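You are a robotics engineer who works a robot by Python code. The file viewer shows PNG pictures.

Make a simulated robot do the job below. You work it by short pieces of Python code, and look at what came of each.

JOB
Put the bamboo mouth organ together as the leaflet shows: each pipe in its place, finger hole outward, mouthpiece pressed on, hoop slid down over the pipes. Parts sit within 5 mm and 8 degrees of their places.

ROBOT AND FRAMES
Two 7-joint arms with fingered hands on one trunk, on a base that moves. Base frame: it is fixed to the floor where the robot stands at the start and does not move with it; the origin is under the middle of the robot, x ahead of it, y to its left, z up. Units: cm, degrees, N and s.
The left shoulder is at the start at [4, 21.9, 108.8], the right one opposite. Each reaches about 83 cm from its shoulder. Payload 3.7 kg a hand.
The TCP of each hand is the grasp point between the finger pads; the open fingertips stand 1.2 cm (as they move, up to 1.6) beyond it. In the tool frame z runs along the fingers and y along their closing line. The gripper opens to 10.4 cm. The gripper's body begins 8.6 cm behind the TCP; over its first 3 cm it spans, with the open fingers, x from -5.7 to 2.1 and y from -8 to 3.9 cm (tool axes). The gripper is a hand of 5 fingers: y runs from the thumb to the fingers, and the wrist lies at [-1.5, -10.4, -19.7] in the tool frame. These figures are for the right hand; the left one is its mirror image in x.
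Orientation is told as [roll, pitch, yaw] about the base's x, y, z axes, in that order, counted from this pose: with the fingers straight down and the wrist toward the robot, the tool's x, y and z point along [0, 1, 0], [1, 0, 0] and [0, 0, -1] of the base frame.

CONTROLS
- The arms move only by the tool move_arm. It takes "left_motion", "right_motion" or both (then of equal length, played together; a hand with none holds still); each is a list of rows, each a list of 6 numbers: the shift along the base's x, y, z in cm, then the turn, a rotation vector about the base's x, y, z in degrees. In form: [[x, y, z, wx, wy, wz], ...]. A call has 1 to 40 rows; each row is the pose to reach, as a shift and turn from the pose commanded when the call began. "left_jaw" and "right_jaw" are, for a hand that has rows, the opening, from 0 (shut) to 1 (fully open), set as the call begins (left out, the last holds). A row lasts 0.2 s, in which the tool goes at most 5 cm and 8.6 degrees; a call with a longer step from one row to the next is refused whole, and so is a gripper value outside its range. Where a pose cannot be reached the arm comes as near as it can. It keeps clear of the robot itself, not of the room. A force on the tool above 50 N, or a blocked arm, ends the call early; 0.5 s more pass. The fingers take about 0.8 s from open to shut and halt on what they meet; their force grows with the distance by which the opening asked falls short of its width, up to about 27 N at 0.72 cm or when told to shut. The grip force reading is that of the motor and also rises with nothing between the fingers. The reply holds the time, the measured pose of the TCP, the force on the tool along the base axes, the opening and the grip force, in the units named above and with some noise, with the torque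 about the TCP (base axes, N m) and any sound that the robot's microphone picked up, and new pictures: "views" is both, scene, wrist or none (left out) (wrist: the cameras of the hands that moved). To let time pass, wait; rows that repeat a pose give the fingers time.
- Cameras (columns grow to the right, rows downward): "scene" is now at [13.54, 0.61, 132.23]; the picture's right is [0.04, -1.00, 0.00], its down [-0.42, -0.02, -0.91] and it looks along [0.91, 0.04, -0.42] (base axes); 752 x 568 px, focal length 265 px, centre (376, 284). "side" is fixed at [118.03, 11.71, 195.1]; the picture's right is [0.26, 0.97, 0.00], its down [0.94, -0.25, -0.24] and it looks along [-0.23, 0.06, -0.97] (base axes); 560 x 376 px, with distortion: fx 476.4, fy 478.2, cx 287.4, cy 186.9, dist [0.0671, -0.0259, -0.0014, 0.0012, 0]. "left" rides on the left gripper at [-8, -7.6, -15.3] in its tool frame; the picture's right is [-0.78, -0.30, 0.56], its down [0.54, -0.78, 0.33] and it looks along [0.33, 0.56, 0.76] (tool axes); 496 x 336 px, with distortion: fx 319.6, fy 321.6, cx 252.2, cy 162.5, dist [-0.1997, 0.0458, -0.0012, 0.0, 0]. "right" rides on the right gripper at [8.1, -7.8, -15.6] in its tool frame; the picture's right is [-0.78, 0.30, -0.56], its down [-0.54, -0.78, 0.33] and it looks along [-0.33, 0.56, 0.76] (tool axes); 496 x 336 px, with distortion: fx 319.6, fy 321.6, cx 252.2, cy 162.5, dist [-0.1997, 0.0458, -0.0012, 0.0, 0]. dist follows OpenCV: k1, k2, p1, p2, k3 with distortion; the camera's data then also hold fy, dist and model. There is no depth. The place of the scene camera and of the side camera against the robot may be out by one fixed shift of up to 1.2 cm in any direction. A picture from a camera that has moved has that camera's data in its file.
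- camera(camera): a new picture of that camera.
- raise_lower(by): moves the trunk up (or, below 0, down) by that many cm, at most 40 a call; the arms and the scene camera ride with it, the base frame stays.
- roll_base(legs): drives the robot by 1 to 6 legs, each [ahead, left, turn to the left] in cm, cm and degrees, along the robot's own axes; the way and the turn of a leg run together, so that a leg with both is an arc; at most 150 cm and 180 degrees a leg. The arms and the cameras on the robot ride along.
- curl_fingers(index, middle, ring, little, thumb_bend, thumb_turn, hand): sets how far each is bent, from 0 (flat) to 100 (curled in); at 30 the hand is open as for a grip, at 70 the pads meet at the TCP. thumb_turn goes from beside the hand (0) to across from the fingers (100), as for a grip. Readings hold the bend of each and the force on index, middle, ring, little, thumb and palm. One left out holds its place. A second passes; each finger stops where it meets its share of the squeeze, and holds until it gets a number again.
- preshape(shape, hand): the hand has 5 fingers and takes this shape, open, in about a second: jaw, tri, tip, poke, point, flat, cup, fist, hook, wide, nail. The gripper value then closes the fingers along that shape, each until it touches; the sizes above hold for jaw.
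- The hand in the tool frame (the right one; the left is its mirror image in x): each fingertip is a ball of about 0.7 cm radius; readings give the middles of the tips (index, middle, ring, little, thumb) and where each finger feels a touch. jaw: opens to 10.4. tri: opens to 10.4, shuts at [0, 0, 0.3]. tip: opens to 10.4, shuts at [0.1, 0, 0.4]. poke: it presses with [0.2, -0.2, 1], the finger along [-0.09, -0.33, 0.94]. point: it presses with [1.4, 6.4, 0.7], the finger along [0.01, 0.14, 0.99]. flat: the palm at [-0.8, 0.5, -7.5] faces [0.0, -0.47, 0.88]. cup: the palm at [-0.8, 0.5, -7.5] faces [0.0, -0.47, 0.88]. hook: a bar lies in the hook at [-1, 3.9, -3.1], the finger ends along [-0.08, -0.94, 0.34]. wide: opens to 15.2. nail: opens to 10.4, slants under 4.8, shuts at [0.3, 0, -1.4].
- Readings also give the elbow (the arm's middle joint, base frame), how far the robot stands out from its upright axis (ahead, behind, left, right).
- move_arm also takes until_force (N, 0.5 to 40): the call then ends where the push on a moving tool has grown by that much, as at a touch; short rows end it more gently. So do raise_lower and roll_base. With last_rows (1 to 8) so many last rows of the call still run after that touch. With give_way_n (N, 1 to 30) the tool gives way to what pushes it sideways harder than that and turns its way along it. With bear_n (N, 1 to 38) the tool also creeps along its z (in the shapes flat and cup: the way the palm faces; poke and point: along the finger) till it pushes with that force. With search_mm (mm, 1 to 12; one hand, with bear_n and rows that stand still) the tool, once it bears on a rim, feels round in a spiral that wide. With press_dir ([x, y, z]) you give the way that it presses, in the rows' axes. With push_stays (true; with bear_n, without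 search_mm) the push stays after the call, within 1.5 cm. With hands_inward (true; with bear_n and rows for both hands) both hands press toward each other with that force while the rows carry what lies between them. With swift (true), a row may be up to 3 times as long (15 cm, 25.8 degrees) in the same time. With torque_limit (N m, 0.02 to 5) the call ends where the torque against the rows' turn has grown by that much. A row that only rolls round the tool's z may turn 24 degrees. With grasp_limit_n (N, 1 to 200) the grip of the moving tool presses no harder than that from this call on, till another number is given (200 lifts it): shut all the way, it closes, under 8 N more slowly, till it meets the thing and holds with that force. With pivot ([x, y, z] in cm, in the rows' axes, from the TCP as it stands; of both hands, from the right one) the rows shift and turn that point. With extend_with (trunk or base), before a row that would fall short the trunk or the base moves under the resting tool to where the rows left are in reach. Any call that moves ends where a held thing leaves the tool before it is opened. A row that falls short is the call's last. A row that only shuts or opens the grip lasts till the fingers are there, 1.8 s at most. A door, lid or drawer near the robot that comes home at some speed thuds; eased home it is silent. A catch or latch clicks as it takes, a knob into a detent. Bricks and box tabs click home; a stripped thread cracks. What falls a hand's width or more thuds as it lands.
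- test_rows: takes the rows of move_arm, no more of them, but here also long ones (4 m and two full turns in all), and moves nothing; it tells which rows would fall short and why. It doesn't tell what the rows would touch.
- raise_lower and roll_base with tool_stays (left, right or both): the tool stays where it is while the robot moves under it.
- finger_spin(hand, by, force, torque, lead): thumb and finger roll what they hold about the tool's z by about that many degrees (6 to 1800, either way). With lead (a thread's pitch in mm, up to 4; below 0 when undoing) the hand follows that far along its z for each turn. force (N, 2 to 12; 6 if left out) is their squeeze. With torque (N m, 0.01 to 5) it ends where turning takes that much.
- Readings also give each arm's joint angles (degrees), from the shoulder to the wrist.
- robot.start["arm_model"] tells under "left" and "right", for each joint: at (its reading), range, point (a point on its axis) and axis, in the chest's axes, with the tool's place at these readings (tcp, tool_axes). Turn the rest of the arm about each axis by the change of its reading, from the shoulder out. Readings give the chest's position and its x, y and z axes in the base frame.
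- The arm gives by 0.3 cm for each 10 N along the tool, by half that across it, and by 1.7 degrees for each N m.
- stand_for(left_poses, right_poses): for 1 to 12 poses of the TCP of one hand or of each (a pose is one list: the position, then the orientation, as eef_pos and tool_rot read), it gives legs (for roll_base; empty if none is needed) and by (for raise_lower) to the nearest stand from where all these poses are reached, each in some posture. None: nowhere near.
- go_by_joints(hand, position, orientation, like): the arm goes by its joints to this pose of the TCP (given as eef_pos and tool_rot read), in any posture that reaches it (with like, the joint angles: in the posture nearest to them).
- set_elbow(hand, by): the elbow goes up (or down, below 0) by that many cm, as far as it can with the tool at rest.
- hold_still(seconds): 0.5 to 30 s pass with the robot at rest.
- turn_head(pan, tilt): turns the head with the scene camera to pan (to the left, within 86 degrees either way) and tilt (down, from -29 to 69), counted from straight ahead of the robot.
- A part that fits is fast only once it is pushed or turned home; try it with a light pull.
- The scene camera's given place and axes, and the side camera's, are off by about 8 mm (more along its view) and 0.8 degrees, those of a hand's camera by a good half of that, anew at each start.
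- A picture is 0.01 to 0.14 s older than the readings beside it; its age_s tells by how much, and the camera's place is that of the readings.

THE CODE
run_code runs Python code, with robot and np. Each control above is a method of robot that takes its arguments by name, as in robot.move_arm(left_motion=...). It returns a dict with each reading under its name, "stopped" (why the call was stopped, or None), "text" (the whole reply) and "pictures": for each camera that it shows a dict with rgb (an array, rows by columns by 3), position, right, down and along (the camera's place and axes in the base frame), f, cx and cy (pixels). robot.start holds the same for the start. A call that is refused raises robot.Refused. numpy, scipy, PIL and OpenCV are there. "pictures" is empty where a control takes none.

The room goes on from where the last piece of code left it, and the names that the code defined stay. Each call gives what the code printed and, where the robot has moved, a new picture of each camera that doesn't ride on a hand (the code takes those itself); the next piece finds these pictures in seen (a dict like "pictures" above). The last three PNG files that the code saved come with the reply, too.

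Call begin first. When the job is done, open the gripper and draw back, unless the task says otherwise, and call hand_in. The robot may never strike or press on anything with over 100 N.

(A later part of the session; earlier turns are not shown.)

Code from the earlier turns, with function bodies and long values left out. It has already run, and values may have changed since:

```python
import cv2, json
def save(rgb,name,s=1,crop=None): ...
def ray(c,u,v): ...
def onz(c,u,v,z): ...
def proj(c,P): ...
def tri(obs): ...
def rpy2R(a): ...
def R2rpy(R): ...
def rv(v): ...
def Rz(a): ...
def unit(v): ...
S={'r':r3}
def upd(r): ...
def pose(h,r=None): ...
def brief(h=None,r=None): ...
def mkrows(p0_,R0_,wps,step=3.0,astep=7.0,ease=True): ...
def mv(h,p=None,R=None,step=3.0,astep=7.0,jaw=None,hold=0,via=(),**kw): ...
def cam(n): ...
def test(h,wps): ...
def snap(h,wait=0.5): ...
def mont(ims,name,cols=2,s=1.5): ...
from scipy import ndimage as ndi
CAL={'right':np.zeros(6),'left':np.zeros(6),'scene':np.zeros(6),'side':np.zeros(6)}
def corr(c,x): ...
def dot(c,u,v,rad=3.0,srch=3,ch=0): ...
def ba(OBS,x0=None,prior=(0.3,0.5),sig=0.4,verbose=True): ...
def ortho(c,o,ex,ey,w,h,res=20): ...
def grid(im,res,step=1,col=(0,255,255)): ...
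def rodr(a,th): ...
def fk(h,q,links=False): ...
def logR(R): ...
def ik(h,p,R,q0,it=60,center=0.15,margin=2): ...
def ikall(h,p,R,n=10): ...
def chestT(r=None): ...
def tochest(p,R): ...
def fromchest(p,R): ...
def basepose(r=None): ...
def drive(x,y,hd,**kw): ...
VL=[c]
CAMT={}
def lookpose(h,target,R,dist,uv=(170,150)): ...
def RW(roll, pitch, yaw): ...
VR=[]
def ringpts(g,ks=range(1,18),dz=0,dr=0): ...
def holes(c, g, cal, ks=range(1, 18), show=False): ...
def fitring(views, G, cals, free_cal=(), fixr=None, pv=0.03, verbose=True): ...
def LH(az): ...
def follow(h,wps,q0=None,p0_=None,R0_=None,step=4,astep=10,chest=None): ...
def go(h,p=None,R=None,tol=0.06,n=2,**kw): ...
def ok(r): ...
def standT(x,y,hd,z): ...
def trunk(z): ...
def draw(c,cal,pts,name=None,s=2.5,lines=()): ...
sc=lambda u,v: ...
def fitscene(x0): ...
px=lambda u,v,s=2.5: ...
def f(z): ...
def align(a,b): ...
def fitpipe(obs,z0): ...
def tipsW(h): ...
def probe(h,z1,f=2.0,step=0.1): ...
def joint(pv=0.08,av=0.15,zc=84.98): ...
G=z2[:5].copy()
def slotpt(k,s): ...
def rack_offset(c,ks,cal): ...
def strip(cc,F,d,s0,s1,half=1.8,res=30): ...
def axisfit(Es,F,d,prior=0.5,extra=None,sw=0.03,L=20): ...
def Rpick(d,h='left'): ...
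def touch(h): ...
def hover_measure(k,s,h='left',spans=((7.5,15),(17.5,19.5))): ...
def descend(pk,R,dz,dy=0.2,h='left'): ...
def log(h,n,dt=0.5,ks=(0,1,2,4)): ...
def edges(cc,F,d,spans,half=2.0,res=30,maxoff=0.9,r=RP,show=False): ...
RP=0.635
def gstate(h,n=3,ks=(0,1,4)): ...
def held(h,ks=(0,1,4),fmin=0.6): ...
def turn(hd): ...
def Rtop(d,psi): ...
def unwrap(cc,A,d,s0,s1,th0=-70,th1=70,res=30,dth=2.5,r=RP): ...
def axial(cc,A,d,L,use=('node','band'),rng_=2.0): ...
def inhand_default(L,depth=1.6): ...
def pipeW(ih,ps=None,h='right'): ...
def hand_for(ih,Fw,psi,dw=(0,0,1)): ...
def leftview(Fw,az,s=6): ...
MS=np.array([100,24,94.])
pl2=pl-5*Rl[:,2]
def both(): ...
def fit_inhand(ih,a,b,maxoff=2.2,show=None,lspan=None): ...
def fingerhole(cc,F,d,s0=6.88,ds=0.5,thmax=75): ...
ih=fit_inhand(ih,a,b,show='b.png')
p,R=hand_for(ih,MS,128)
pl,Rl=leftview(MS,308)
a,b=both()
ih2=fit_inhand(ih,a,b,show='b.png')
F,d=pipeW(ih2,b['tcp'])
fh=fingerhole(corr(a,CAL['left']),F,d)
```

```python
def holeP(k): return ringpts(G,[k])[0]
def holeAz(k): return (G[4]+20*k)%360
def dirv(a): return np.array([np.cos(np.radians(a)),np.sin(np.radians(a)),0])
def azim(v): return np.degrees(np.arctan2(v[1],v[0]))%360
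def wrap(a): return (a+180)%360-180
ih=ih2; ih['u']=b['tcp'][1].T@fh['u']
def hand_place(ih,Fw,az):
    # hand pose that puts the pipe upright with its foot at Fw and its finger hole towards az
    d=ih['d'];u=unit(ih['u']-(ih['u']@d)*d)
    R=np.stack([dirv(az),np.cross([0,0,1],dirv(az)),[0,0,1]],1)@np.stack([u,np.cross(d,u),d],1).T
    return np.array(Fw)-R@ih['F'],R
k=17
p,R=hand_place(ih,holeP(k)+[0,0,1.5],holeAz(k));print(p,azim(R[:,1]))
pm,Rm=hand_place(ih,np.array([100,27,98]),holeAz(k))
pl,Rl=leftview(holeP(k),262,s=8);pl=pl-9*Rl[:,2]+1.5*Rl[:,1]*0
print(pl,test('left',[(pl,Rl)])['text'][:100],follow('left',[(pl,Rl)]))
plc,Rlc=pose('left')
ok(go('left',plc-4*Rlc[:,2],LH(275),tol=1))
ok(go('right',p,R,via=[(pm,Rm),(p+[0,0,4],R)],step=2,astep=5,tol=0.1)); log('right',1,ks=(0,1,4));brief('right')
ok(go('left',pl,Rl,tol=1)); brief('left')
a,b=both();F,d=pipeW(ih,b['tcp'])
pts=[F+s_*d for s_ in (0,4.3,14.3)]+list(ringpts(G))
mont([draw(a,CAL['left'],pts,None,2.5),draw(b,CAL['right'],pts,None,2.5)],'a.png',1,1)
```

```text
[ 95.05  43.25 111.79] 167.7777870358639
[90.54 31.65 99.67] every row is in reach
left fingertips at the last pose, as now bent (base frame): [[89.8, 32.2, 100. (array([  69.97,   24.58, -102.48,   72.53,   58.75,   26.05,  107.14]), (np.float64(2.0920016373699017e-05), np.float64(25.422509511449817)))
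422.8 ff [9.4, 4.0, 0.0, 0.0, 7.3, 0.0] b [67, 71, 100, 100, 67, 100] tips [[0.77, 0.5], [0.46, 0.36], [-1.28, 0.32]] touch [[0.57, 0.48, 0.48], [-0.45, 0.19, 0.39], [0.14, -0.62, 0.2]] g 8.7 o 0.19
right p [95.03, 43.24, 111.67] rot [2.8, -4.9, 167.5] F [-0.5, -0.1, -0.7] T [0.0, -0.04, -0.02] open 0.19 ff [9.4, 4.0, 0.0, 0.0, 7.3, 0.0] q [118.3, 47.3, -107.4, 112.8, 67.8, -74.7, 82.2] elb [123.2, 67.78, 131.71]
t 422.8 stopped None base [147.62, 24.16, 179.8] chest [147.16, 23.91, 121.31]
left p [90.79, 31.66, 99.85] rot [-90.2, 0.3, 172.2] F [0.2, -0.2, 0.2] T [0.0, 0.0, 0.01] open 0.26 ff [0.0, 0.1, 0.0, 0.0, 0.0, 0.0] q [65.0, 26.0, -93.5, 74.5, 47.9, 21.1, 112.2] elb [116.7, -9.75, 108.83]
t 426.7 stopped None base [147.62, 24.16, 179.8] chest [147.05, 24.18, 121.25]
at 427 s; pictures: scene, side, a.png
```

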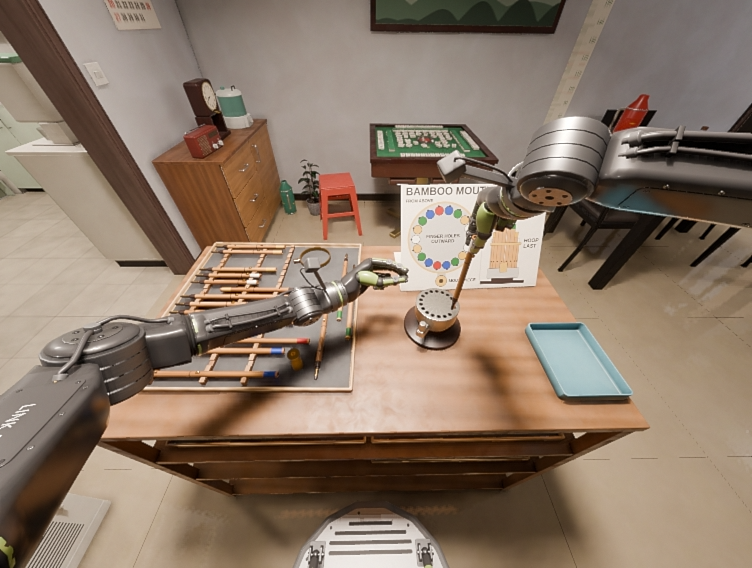

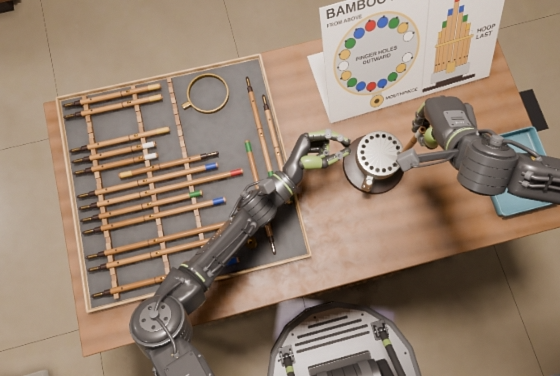

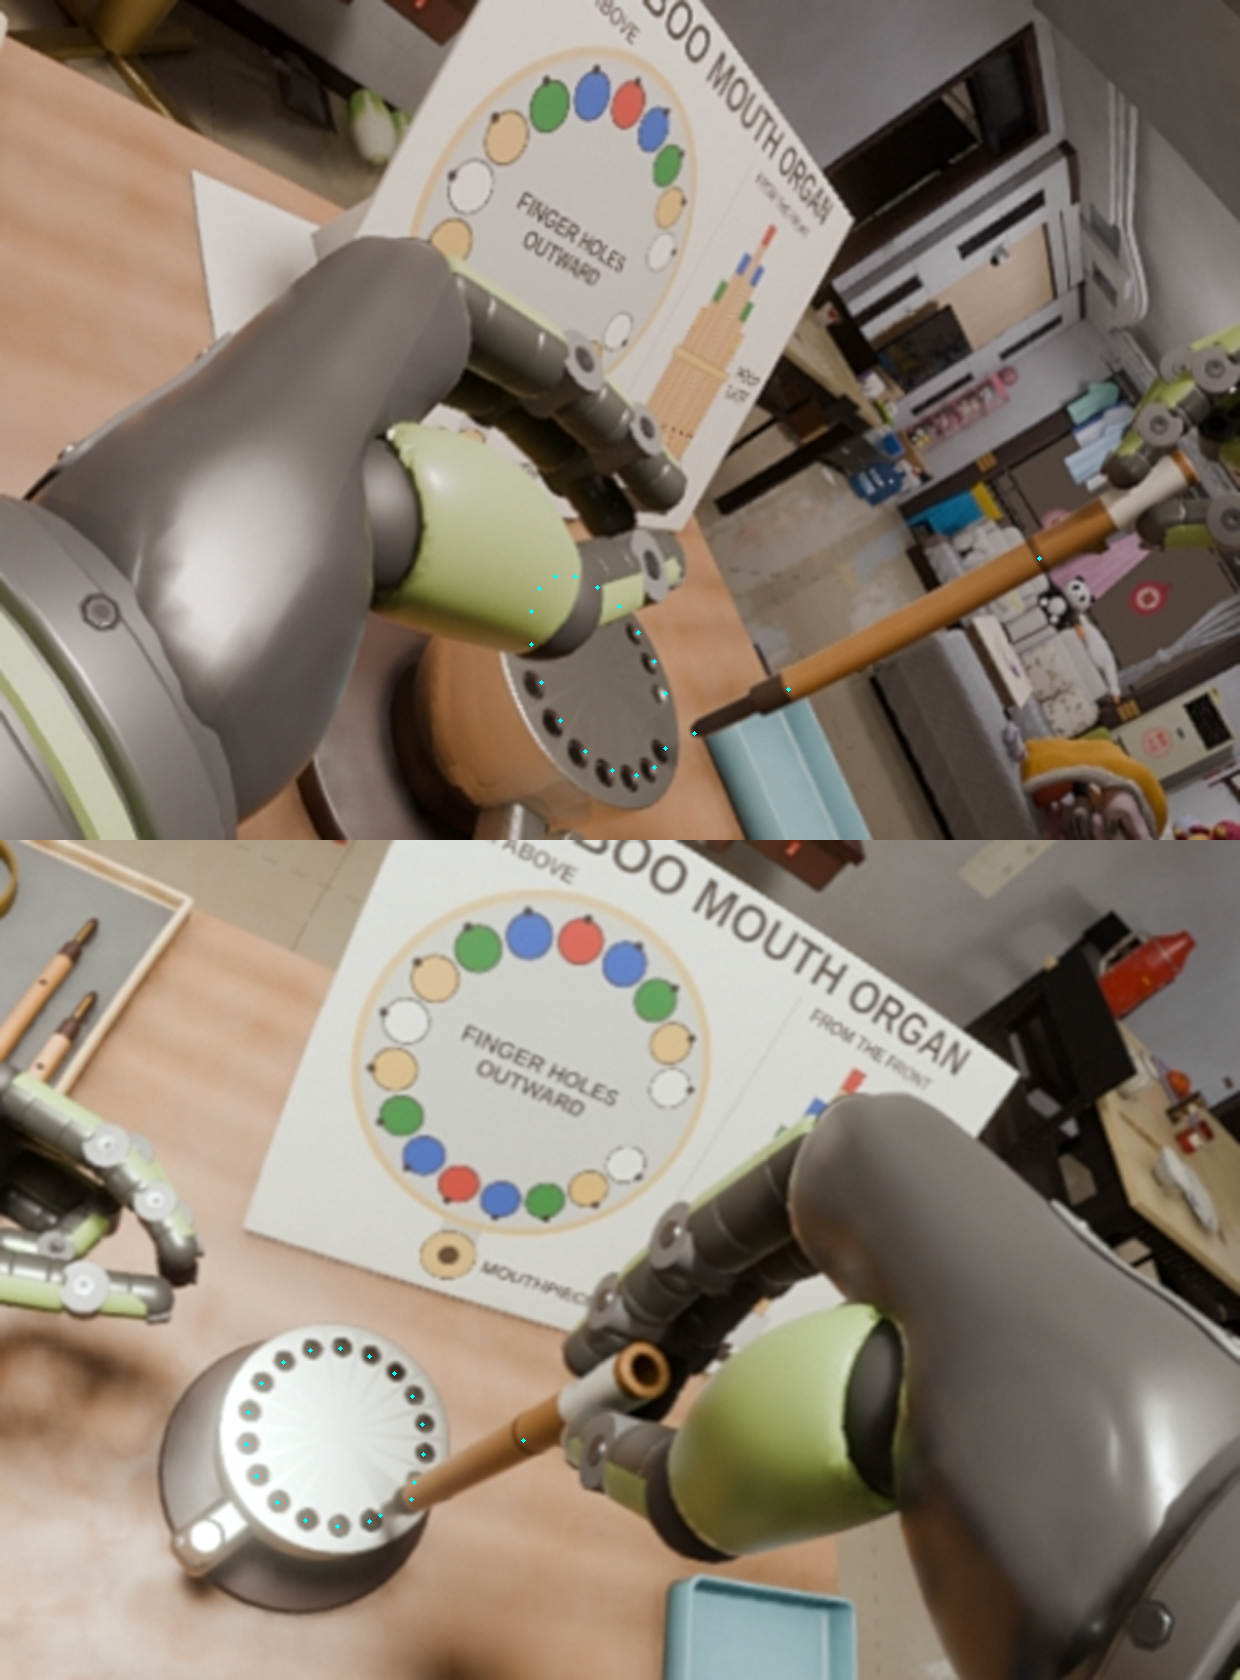

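```python
ih=fit_inhand(ih,a,b,maxoff=0.8)
p,R=hand_place(ih,holeP(k)+[0,0,0.6],holeAz(k))
ok(go('right',p,R,step=0.5,tol=0.05))
def footz(ih): return pipeW(ih)[0]-holeP(k)
print(footz(ih))
r=mv('right',p-[0,0,3.6],R,step=0.25,until_force=2.5); print(footz(ih),r['right_contact_force']); log('right',2,ks=(0,1,4)); print(S['r']['right_mean force'])
a,b=both();F,d=pipeW(ih,b['tcp'])
pts=[F+s_*d for s_ in (0,4.3,14.3)]
mont([draw(a,CAL['left'],pts,None,2.5),draw(b,CAL['right'],pts,None,2.5)],'a.png',1,1)
```

```text
F [-0.58 -1.33 18.57] d [ 0.05  0.08 -1.  ] res [ 0.1 -0.1 -0.4 -0.1  0.2 -0.6  1.1  1.1 -0. ] ax {'node': 0.0, 'collar': 0.06} w [0.62 0.59] [0.61 0.56]
[-0.19 -0.09  0.61]
[ 0.12  0.08 -3.01] [-0.7, 0.1, -0.5]
433.8 ff [9.3, 4.5, 0.0, 0.0, 7.0, 0.0] b [67, 71, 100, 100, 67, 100] tips [[0.77, 0.5], [0.46, 0.36], [-1.28, 0.32]] touch [[0.6, 0.53, 0.45], [-0.34, 0.18, 0.39], [0.15, -0.62, 0.35]] g 8.1 o 0.19
434.3 ff [9.4, 4.5, 0.0, 0.0, 7.1, 0.0] b [67, 71, 100, 100, 67, 100] tips [[0.77, 0.5], [0.46, 0.36], [-1.28, 0.32]] touch [[0.67, 0.5, 0.55], [-0.4, 0.18, 0.46], [0.07, -0.59, 0.31]] g 8.4 o 0.19
[-0.36, -0.53, 0.12]
at 435 s; pictures: scene, side, a.png
```

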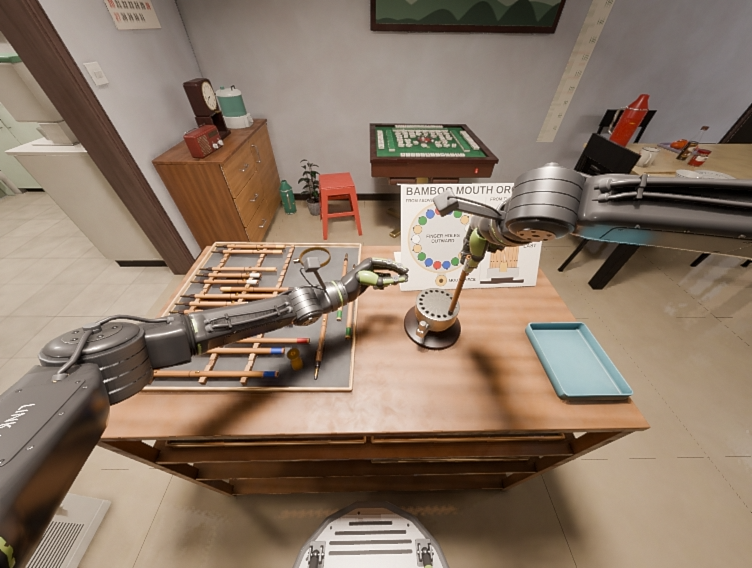

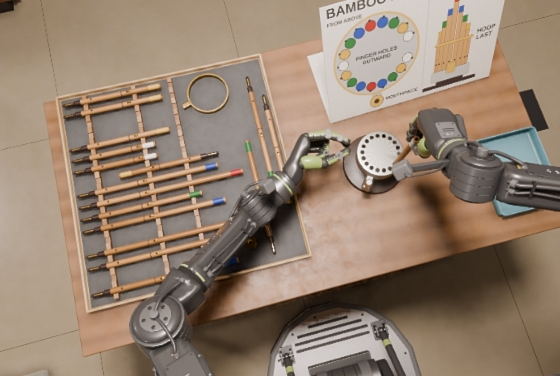

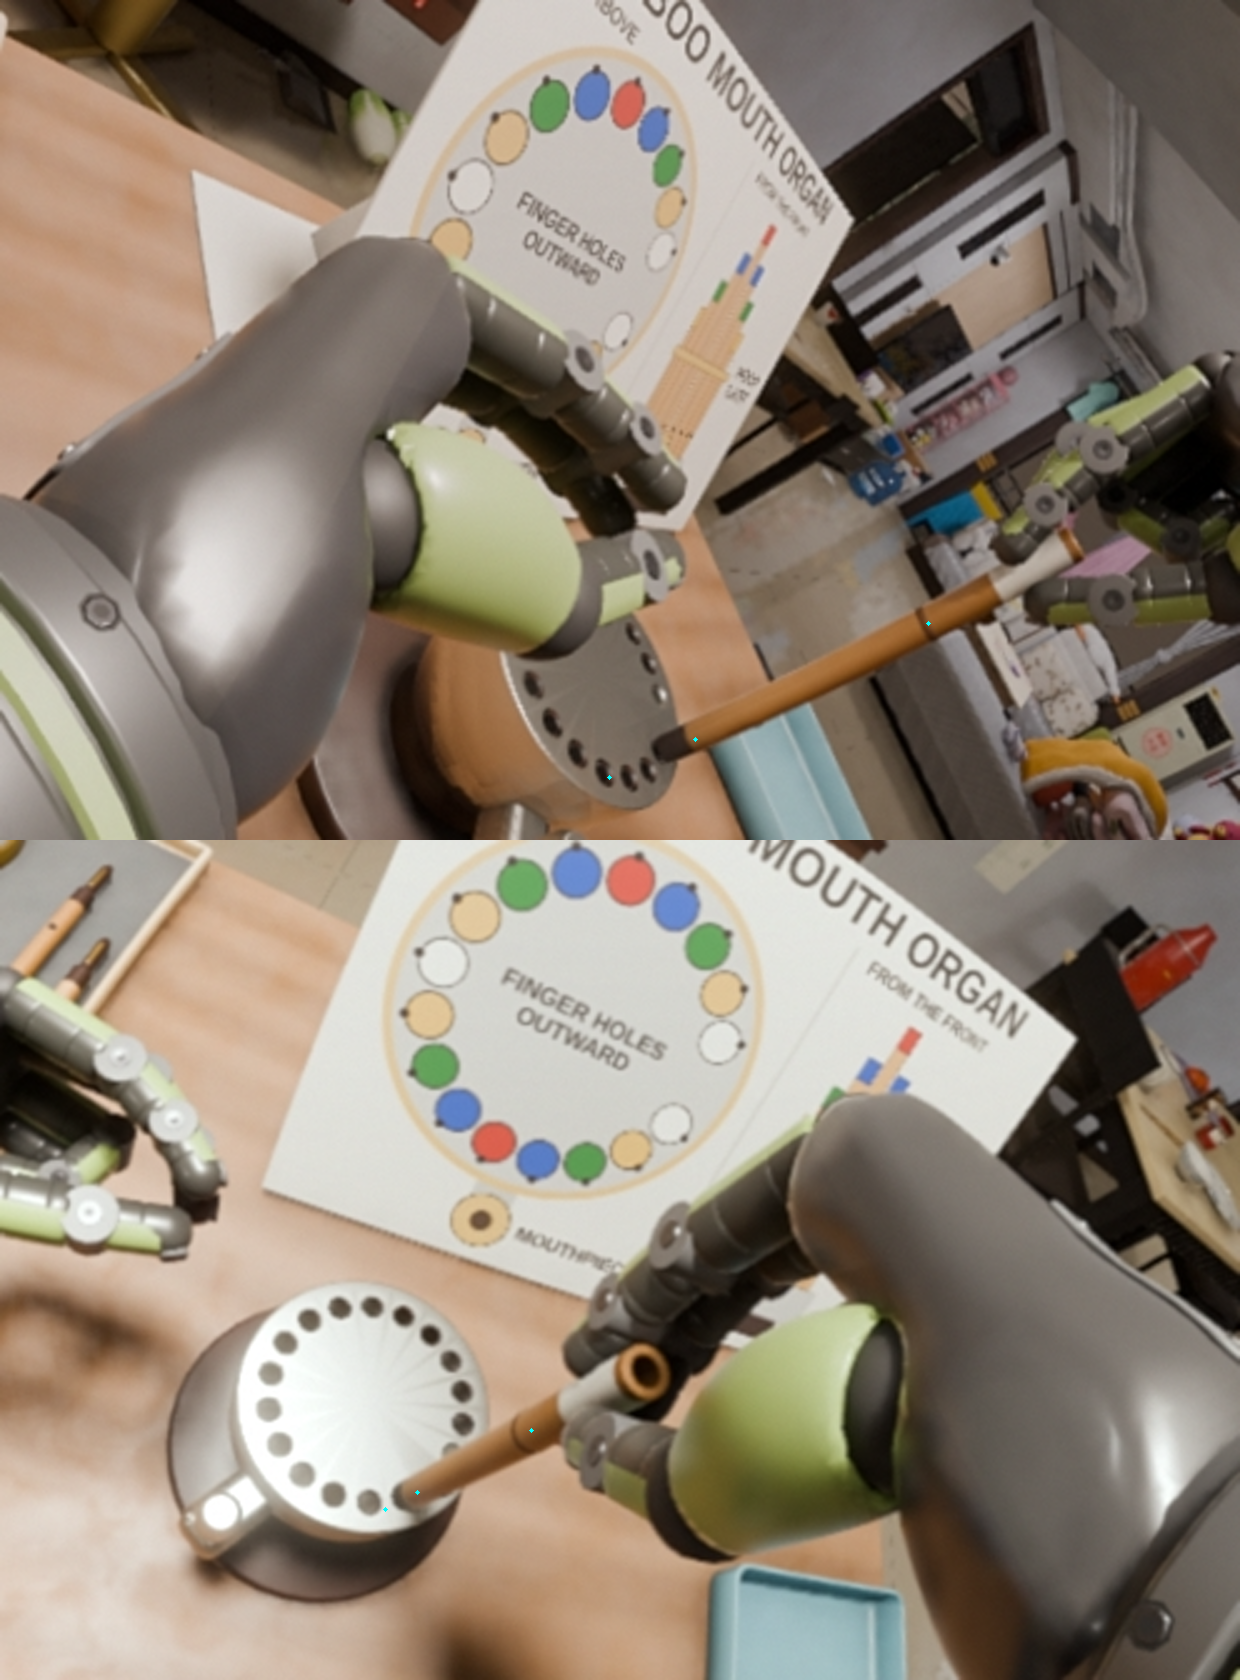

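```python
p,R=pose('right')
r=mv('right',p-[0,0,1.2],R,step=0.1,until_force=2.5); print(footz(ih),r['right_contact_force'])
for i in range(5):
    r=upd(robot.move_arm(right_motion=[[0,0,-0.08,0,0,0]]*4)); print(footz(ih),r['right_mean force'],r['right_finger forces'],[l for l in r['text'].split('\n') if 'sound' in l or 'click' in l or 'hear' in l])
    if r['right_mean force'][2]>7: break
a,b=both()
mont([draw(a,CAL['left'],[],None,4)[900:1344,800:1984],draw(b,CAL['right'],[],None,4)[700:1250,350:1200]],'a.png',1,1)
```

```text
STOPPED stopped in row 5 (right hand): the force on the tool changed by as much as was asked; the commanded pose now lies on the row's line, as far along as the tool got
[-0.08  0.12 -3.17] [0.8, -0.5, 1.4]
[ 0.05  0.14 -3.3 ] [0.01, -0.12, 2.34] [8.9, 3.3, 0.1, 0.0, 9.5, 0.0] []
[ 0.04  0.11 -3.35] [-0.07, -0.13, 2.81] [9.1, 3.0, 0.0, 0.0, 10.5, 0.0] []
[-0.04  0.08 -3.34] [0.06, -0.58, 4.74] [12.2, 5.4, 0.1, 0.0, 10.4, 0.0] []
[ 0.09  0.01 -3.32] [0.87, -0.8, 4.24] [11.5, 7.2, 0.0, 0.1, 9.3, 0.0] []
[ 0.1   0.02 -3.33] [0.83, -1.87, 3.72] [11.6, 7.1, 0.0, 0.0, 9.4, 0.0] []
at 442 s; pictures: scene, side, a.png
```

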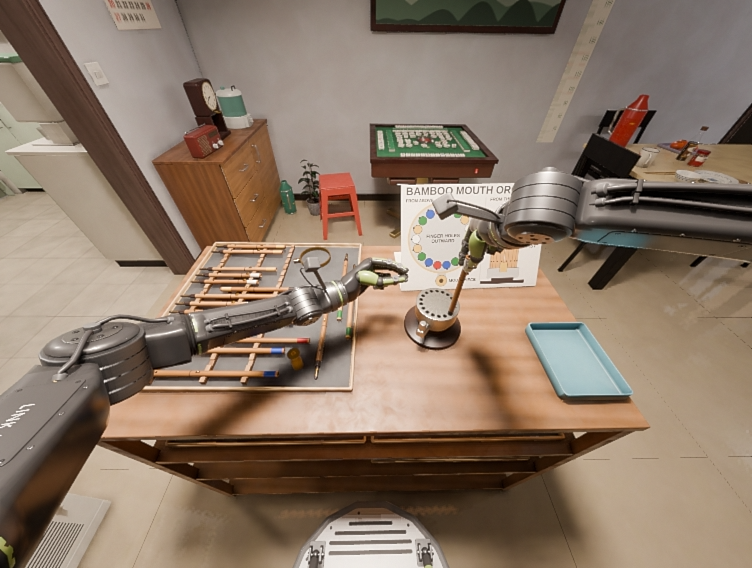

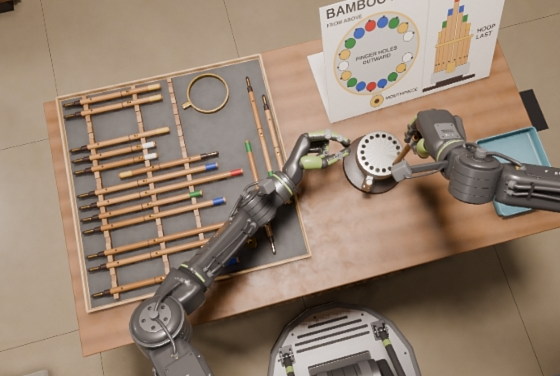

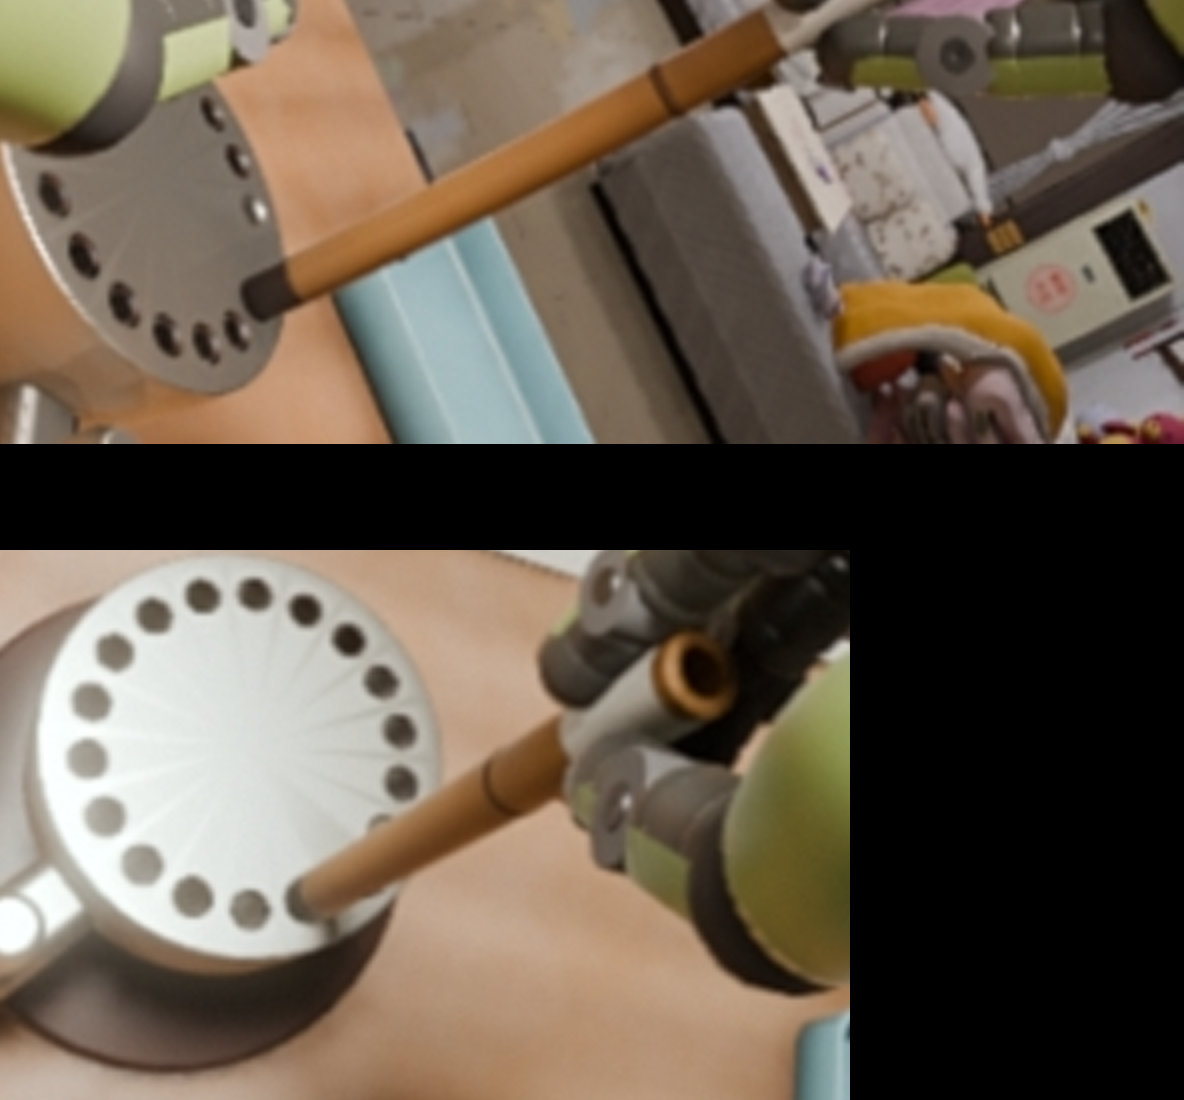

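```python
for i in range(5):
    r=upd(robot.move_arm(right_motion=[[0,0,0.2,0,0,0]]*4)); print(footz(ih),r['right_mean force'],r['right_finger forces'])
    if r['right_mean force'][2]<-2: break
a,b=both()
mont([draw(a,CAL['left'],[],None,4)[900:1344,800:1984],draw(b,CAL['right'],[],None,4)[700:1250,350:1200]],'a.png',1,1)
print(r['text'][-400:])
```

```text
[ 0.12  0.06 -3.51] [0.34, -0.66, 2.74] [14.8, 14.3, 0.0, 0.0, 8.6, 0.1]
[ 0.16  0.16 -3.31] [0.13, -0.52, 0.17] [13.6, 12.8, 0.1, 0.1, 6.5, 0.0]
[ 0.06  0.15 -3.17] [-0.15, -0.25, 0.03] [10.1, 9.4, 0.0, 0.0, 7.3, 0.0]
[ 0.07  0.03 -2.87] [0.31, -0.21, -0.12] [10.1, 9.5, 0.1, 0.0, 7.2, 0.1]
[ 0.07  0.09 -2.67] [-0.08, -0.11, 0.08] [10.1, 9.8, 0.0, 0.1, 7.2, 0.1]
5.9]
right_elbow: [122.65, 68.24, 129.92]
right joints allow a turn about the tool's z of: [130.0, -220.0]
trunk travel left (down, up): [-44.9, 2.2]
robot x, y, heading: [147.62, 24.16, 179.8]
stands out: [62.1, 30.7, 40.9, 51.4]
chest position: [147.0, 24.01, 121.13]
chest axes: [[-1.0, 0.0022, -0.0029], [-0.0022, -1.0, 0.0006], [-0.0029, 0.0006, 1.0]]
head pan, tilt: [0.0, 44.9]
stops so far: 1
at 447 s; pictures: scene, side, a.png
```

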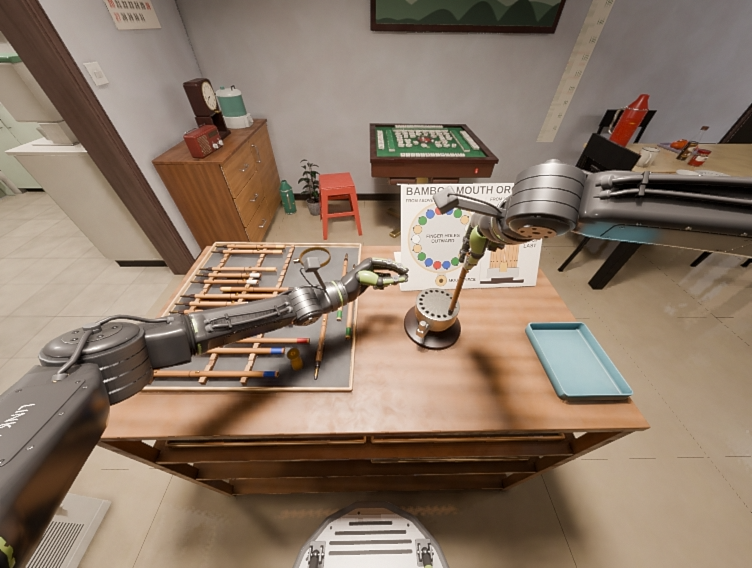

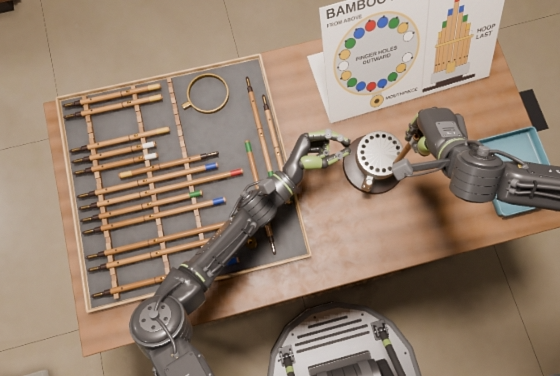

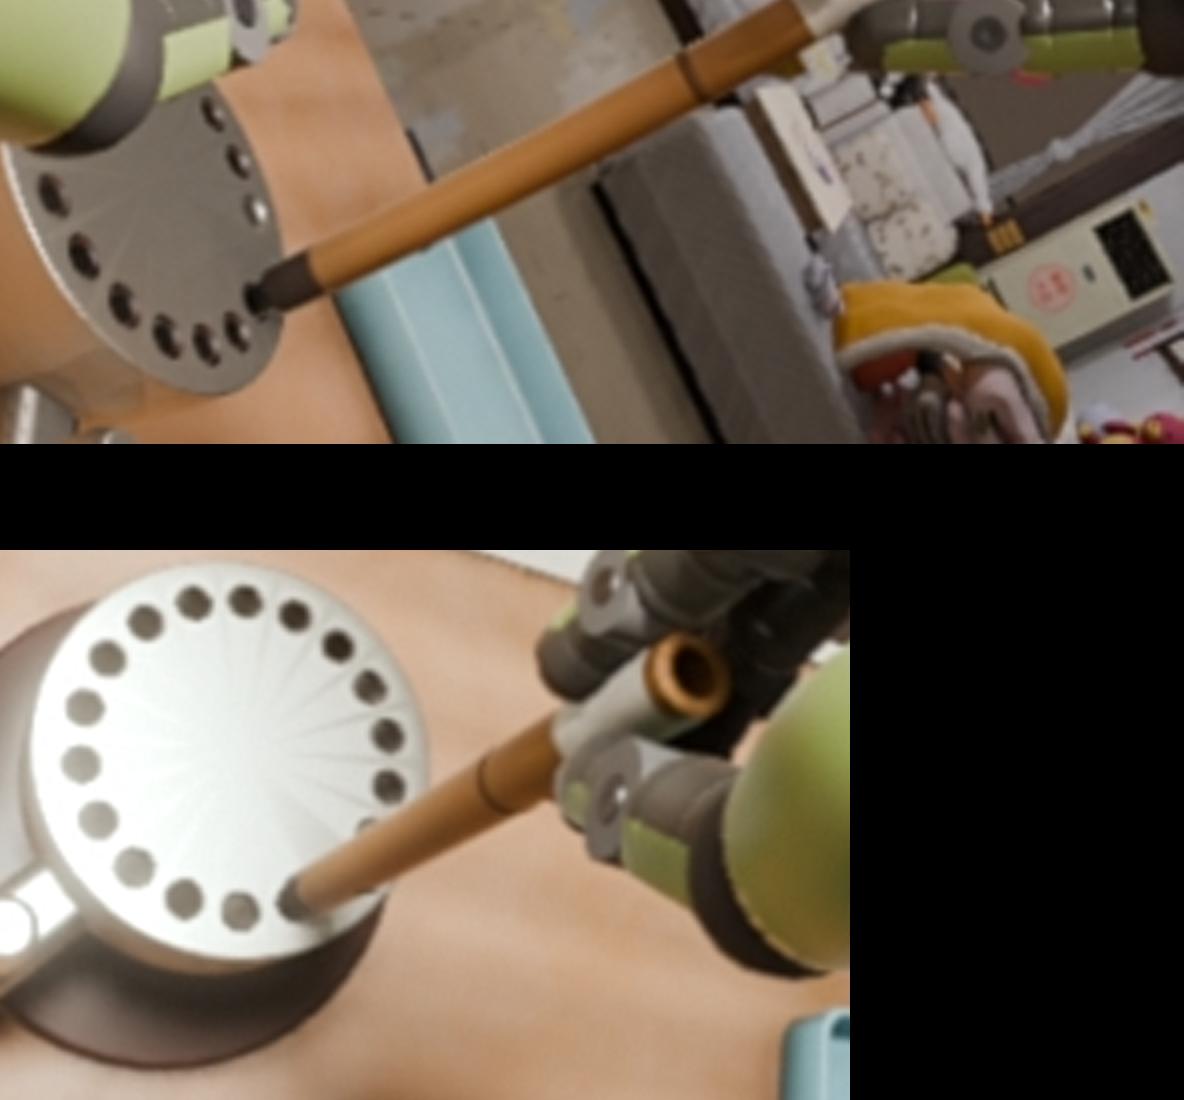

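```python
p,R=pose('right')
r=mv('right',p-[0,0,1.2],R,step=0.1,until_force=2.0); print(footz(ih),r['right_contact_force'])
r=upd(robot.move_arm(right_motion=[[0,0,0.05,0,0,0]]*2)); 
a0=cam('left')
r=upd(robot.move_arm(right_motion=[[0,0,0,0,0,0]]*4,right_jaw=0.2)); brief('right')
p,R=pose('right'); ok(mv('right',p+[0,0,4],R,step=1))
a,b=both()
mont([draw(a0,CAL['left'],[],None,4)[700:1344,800:1984],draw(a,CAL['left'],[holeP(17)+[0,0,z_] for z_ in (0,5,10,15)],None,4)[700:1344,800:1984]],'a.png',1,1)
cc=corr(VL[0],CAL['right']);c2_=corr(VR[0],CAL['right']);c3_=corr(VR[3],CAL['right'])
Pa=tri([(cc,*px(770,158)),(c2_,649/1.5,73/1.5),(c3_,(1424-744)/1.5,(621-504)/1.5)]);Pb=tri([(cc,*px(235,280)),(c2_,324/1.5,132/1.5),(c3_,(1081-744)/1.5,(704-504)/1.5)]);Pc=tri([(cc,*px(250,190)),(c2_,345/1.5,75/1.5),(c3_,(1102-744)/1.5,(646-504)/1.5)]);Pd=tri([(cc,*px(517,115)),(c2_,518/1.5,39/1.5),(c3_,(1272-744)/1.5,(599-504)/1.5)])
print(Pa,Pb,Pc,Pd)
Q=np.array([Pa[0],Pb[0],Pc[0],Pd[0]]);nn=np.linalg.svd(Q-Q.mean(0))[2][2];nn*=np.sign(nn[2]);print(nn)
ex=unit(np.cross([0,0,1],nn));ey=np.cross(ex,nn)
im=ortho(cc,Pa[0]-7*ex-3*ey,ex,ey,14,24,45);save(grid(im,45),'b.png')
```

```text
STOPPED stopped in row 11 (right hand): the force on the tool changed by as much as was asked; the commanded pose now lies on the row's line, as far along as the tool got
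[-0.01 -0.07 -3.3 ] [1.4, -0.8, 1.7]
right p [95.17, 43.1, 106.97] rot [3.0, -4.6, 168.0] F [0.3, 0.0, -0.7] T [-0.03, 0.0, 0.01] open 2.19 ff [0.1, 0.1, 0.0, 0.0, 0.0, 0.0] q [113.4, 48.1, -109.7, 115.5, 61.2, -72.0, 86.6] elb [122.37, 68.32, 129.57]
t 451.7 stopped None base [147.62, 24.16, 179.8] chest [147.14, 24.11, 121.18]
(array([ 65.99,  63.19, 103.34]), [np.float64(0.05381766791673272), np.float64(0.026037367797532893), np.float64(0.05193429988195406)]) (array([76.86, 45.65, 84.98]), [np.float64(0.022134179618896018), np.float64(0.0516125483395176), np.float64(0.03052070021378654)]) (array([74.45, 44.19, 89.05]), [np.float64(0.0632711350474918), np.float64(0.08076791573943312), np.float64(0.07633802353472662)]) (array([68.87, 52.8 , 98.25]), [np.float64(0.06483330781479159), np.float64(0.08389503777843146), np.float64(0.11063139792239375)])
[ 0.85 -0.01  0.52]
at 453 s; pictures: scene, side, a.png, b.png
```

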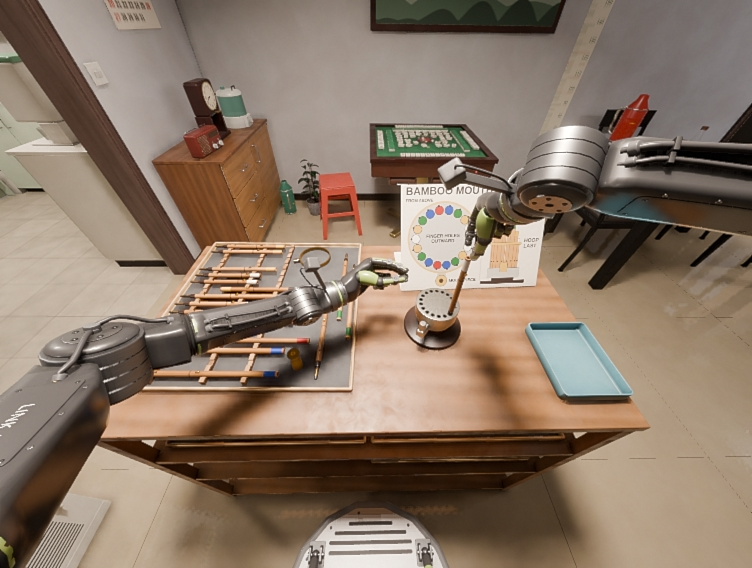

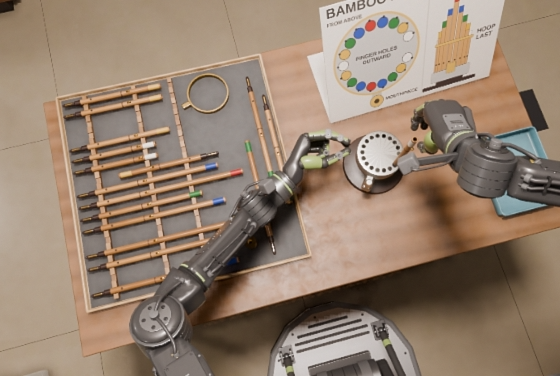

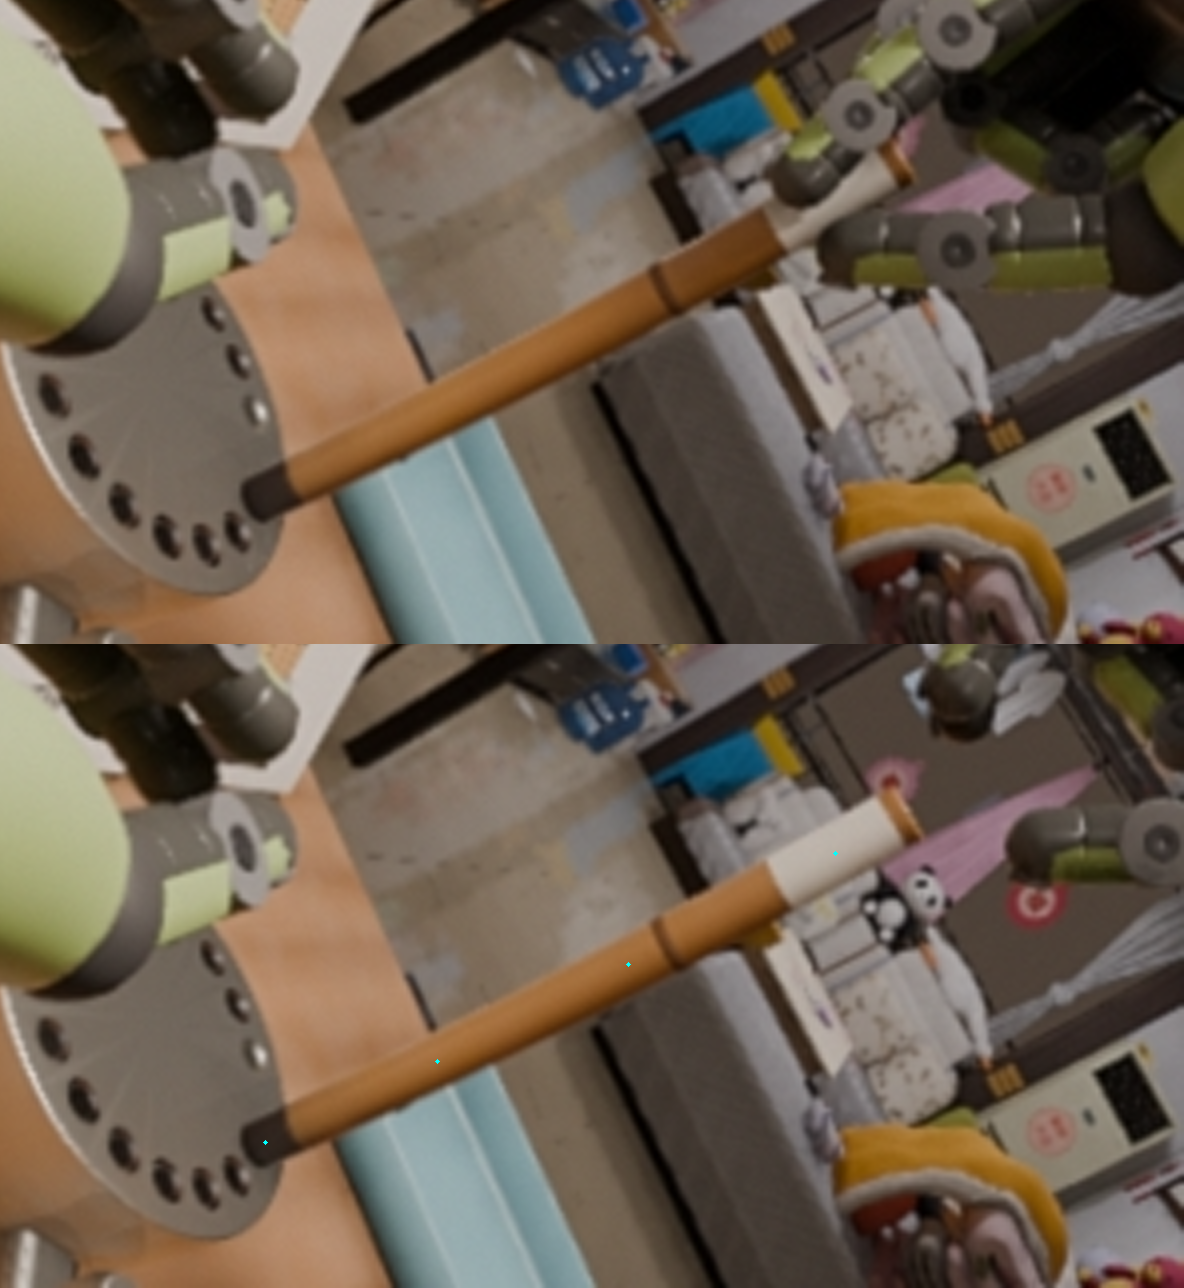

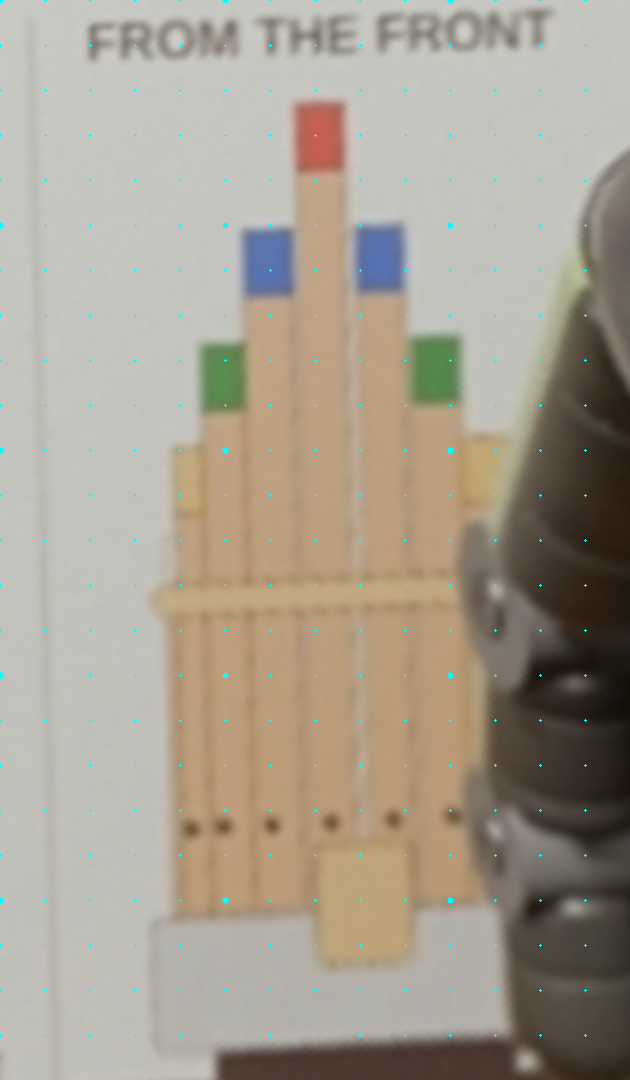

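```python
def viewpose(h,target,az,el,dist,side=0.0):
    # camera at azimuth az / elevation el from the target; the fingers pass beside it
    v=-(dirv(az)*np.cos(np.radians(el))+np.array([0,0,np.sin(np.radians(el))]))
    sg=1 if h=='right' else -1
    t=unit([side*sg,0.5,0.95]);x=unit(np.array([1.,0,0])-t[0]*t)
    xw=dirv(az-90)
    R=np.stack([v,xw,np.cross(v,xw)],1)@np.stack([t,x,np.cross(t,x)],1).T
    pc=CAMT[h][0]+CAMT[h][1]@CAL[h][:3]
    return np.array(target)-v*dist-R@pc,R
DEPTH=3.15
def check_pipe(c,h,k,L,spans=None,show=False):
    cc=corr(c,CAL[h]);F=holeP(k)-[0,0,DEPTH];d=np.array([0,0,1.])
    E=edges(cc,F,d,spans or [(4.7,6.3),(7.5,14)],maxoff=0.45,show=True)
    v=F-cc['position'];v[2]=0;v=unit(v);n=np.cross(d,v)
    ca,cb=E['off'];sl=(cb-ca)/(E['sb']-E['sa']);F2=F+n*(ca-sl*E['sa']);d2=unit(d+n*sl)
    fh=fingerhole(cc,F2,d2,ds=0.6)
    print('k',k,'az err %.1f'%wrap(fh['az']-holeAz(k)),'th %.0f s %.2f c %.2f'%(fh['th'],fh['s'],fh['c']),'lean %.1f'%np.degrees(sl),'off',np.round(E['off'],2),'w',E['w'])
    return fh,E
plc,Rlc=pose('left'); ok(go('left',plc-10*Rlc[:,2]+[4,0,3],Rlc,tol=1))
p,R=viewpose('right',holeP(17)+[0,0,6],33,30,19);print(p,R2rpy(R))
mid=(np.array([99,54,112.]),Rtop([0,0,1],195))
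print(test('right',[mid,(p,R)])['text'][:80],follow('right',[mid,(p,R)]))
ok(go('right',p,R,via=[mid],tol=0.5));brief('right')
c=snap('right');fh,E=check_pipe(c,'right',17,19.9)
draw(c,CAL['right'],ringpts(G),'a.png',2.5);mont([E['im'],fh['im']],'b.png',2,2.5)
```

```text
[91.79 50.23 97.9 ] [   0.    -32.24 -147.  ]
every row is in reach
right fingertips at the last pose, as now bent (base frame (array([  83.1 ,   70.55, -104.41,  102.25,   74.83,   -0.88,    8.12]), (np.float64(5.289881772869712e-05), np.float64(29.215626667821383)))
right p [91.6, 50.16, 97.98] rot [0.1, -32.1, -147.1] F [0.1, -0.1, 0.3] T [0.0, 0.0, -0.05] open 2.19 ff [0.0, 0.0, 0.1, 0.0, 0.1, 0.0] q [84.4, 70.8, -105.5, 102.9, 55.7, -1.1, 27.7] elb [131.48, 75.02, 119.29]
t 457.3 stopped None base [147.62, 24.17, 179.8] chest [147.09, 24.15, 120.95]
k 17 az err -14.8 th -15 s 7.05 c 0.74 lean -0.0 off [-0.03 -0.03] w [0.59 0.58]
at 458 s; pictures: scene, side, a.png, b.png
```

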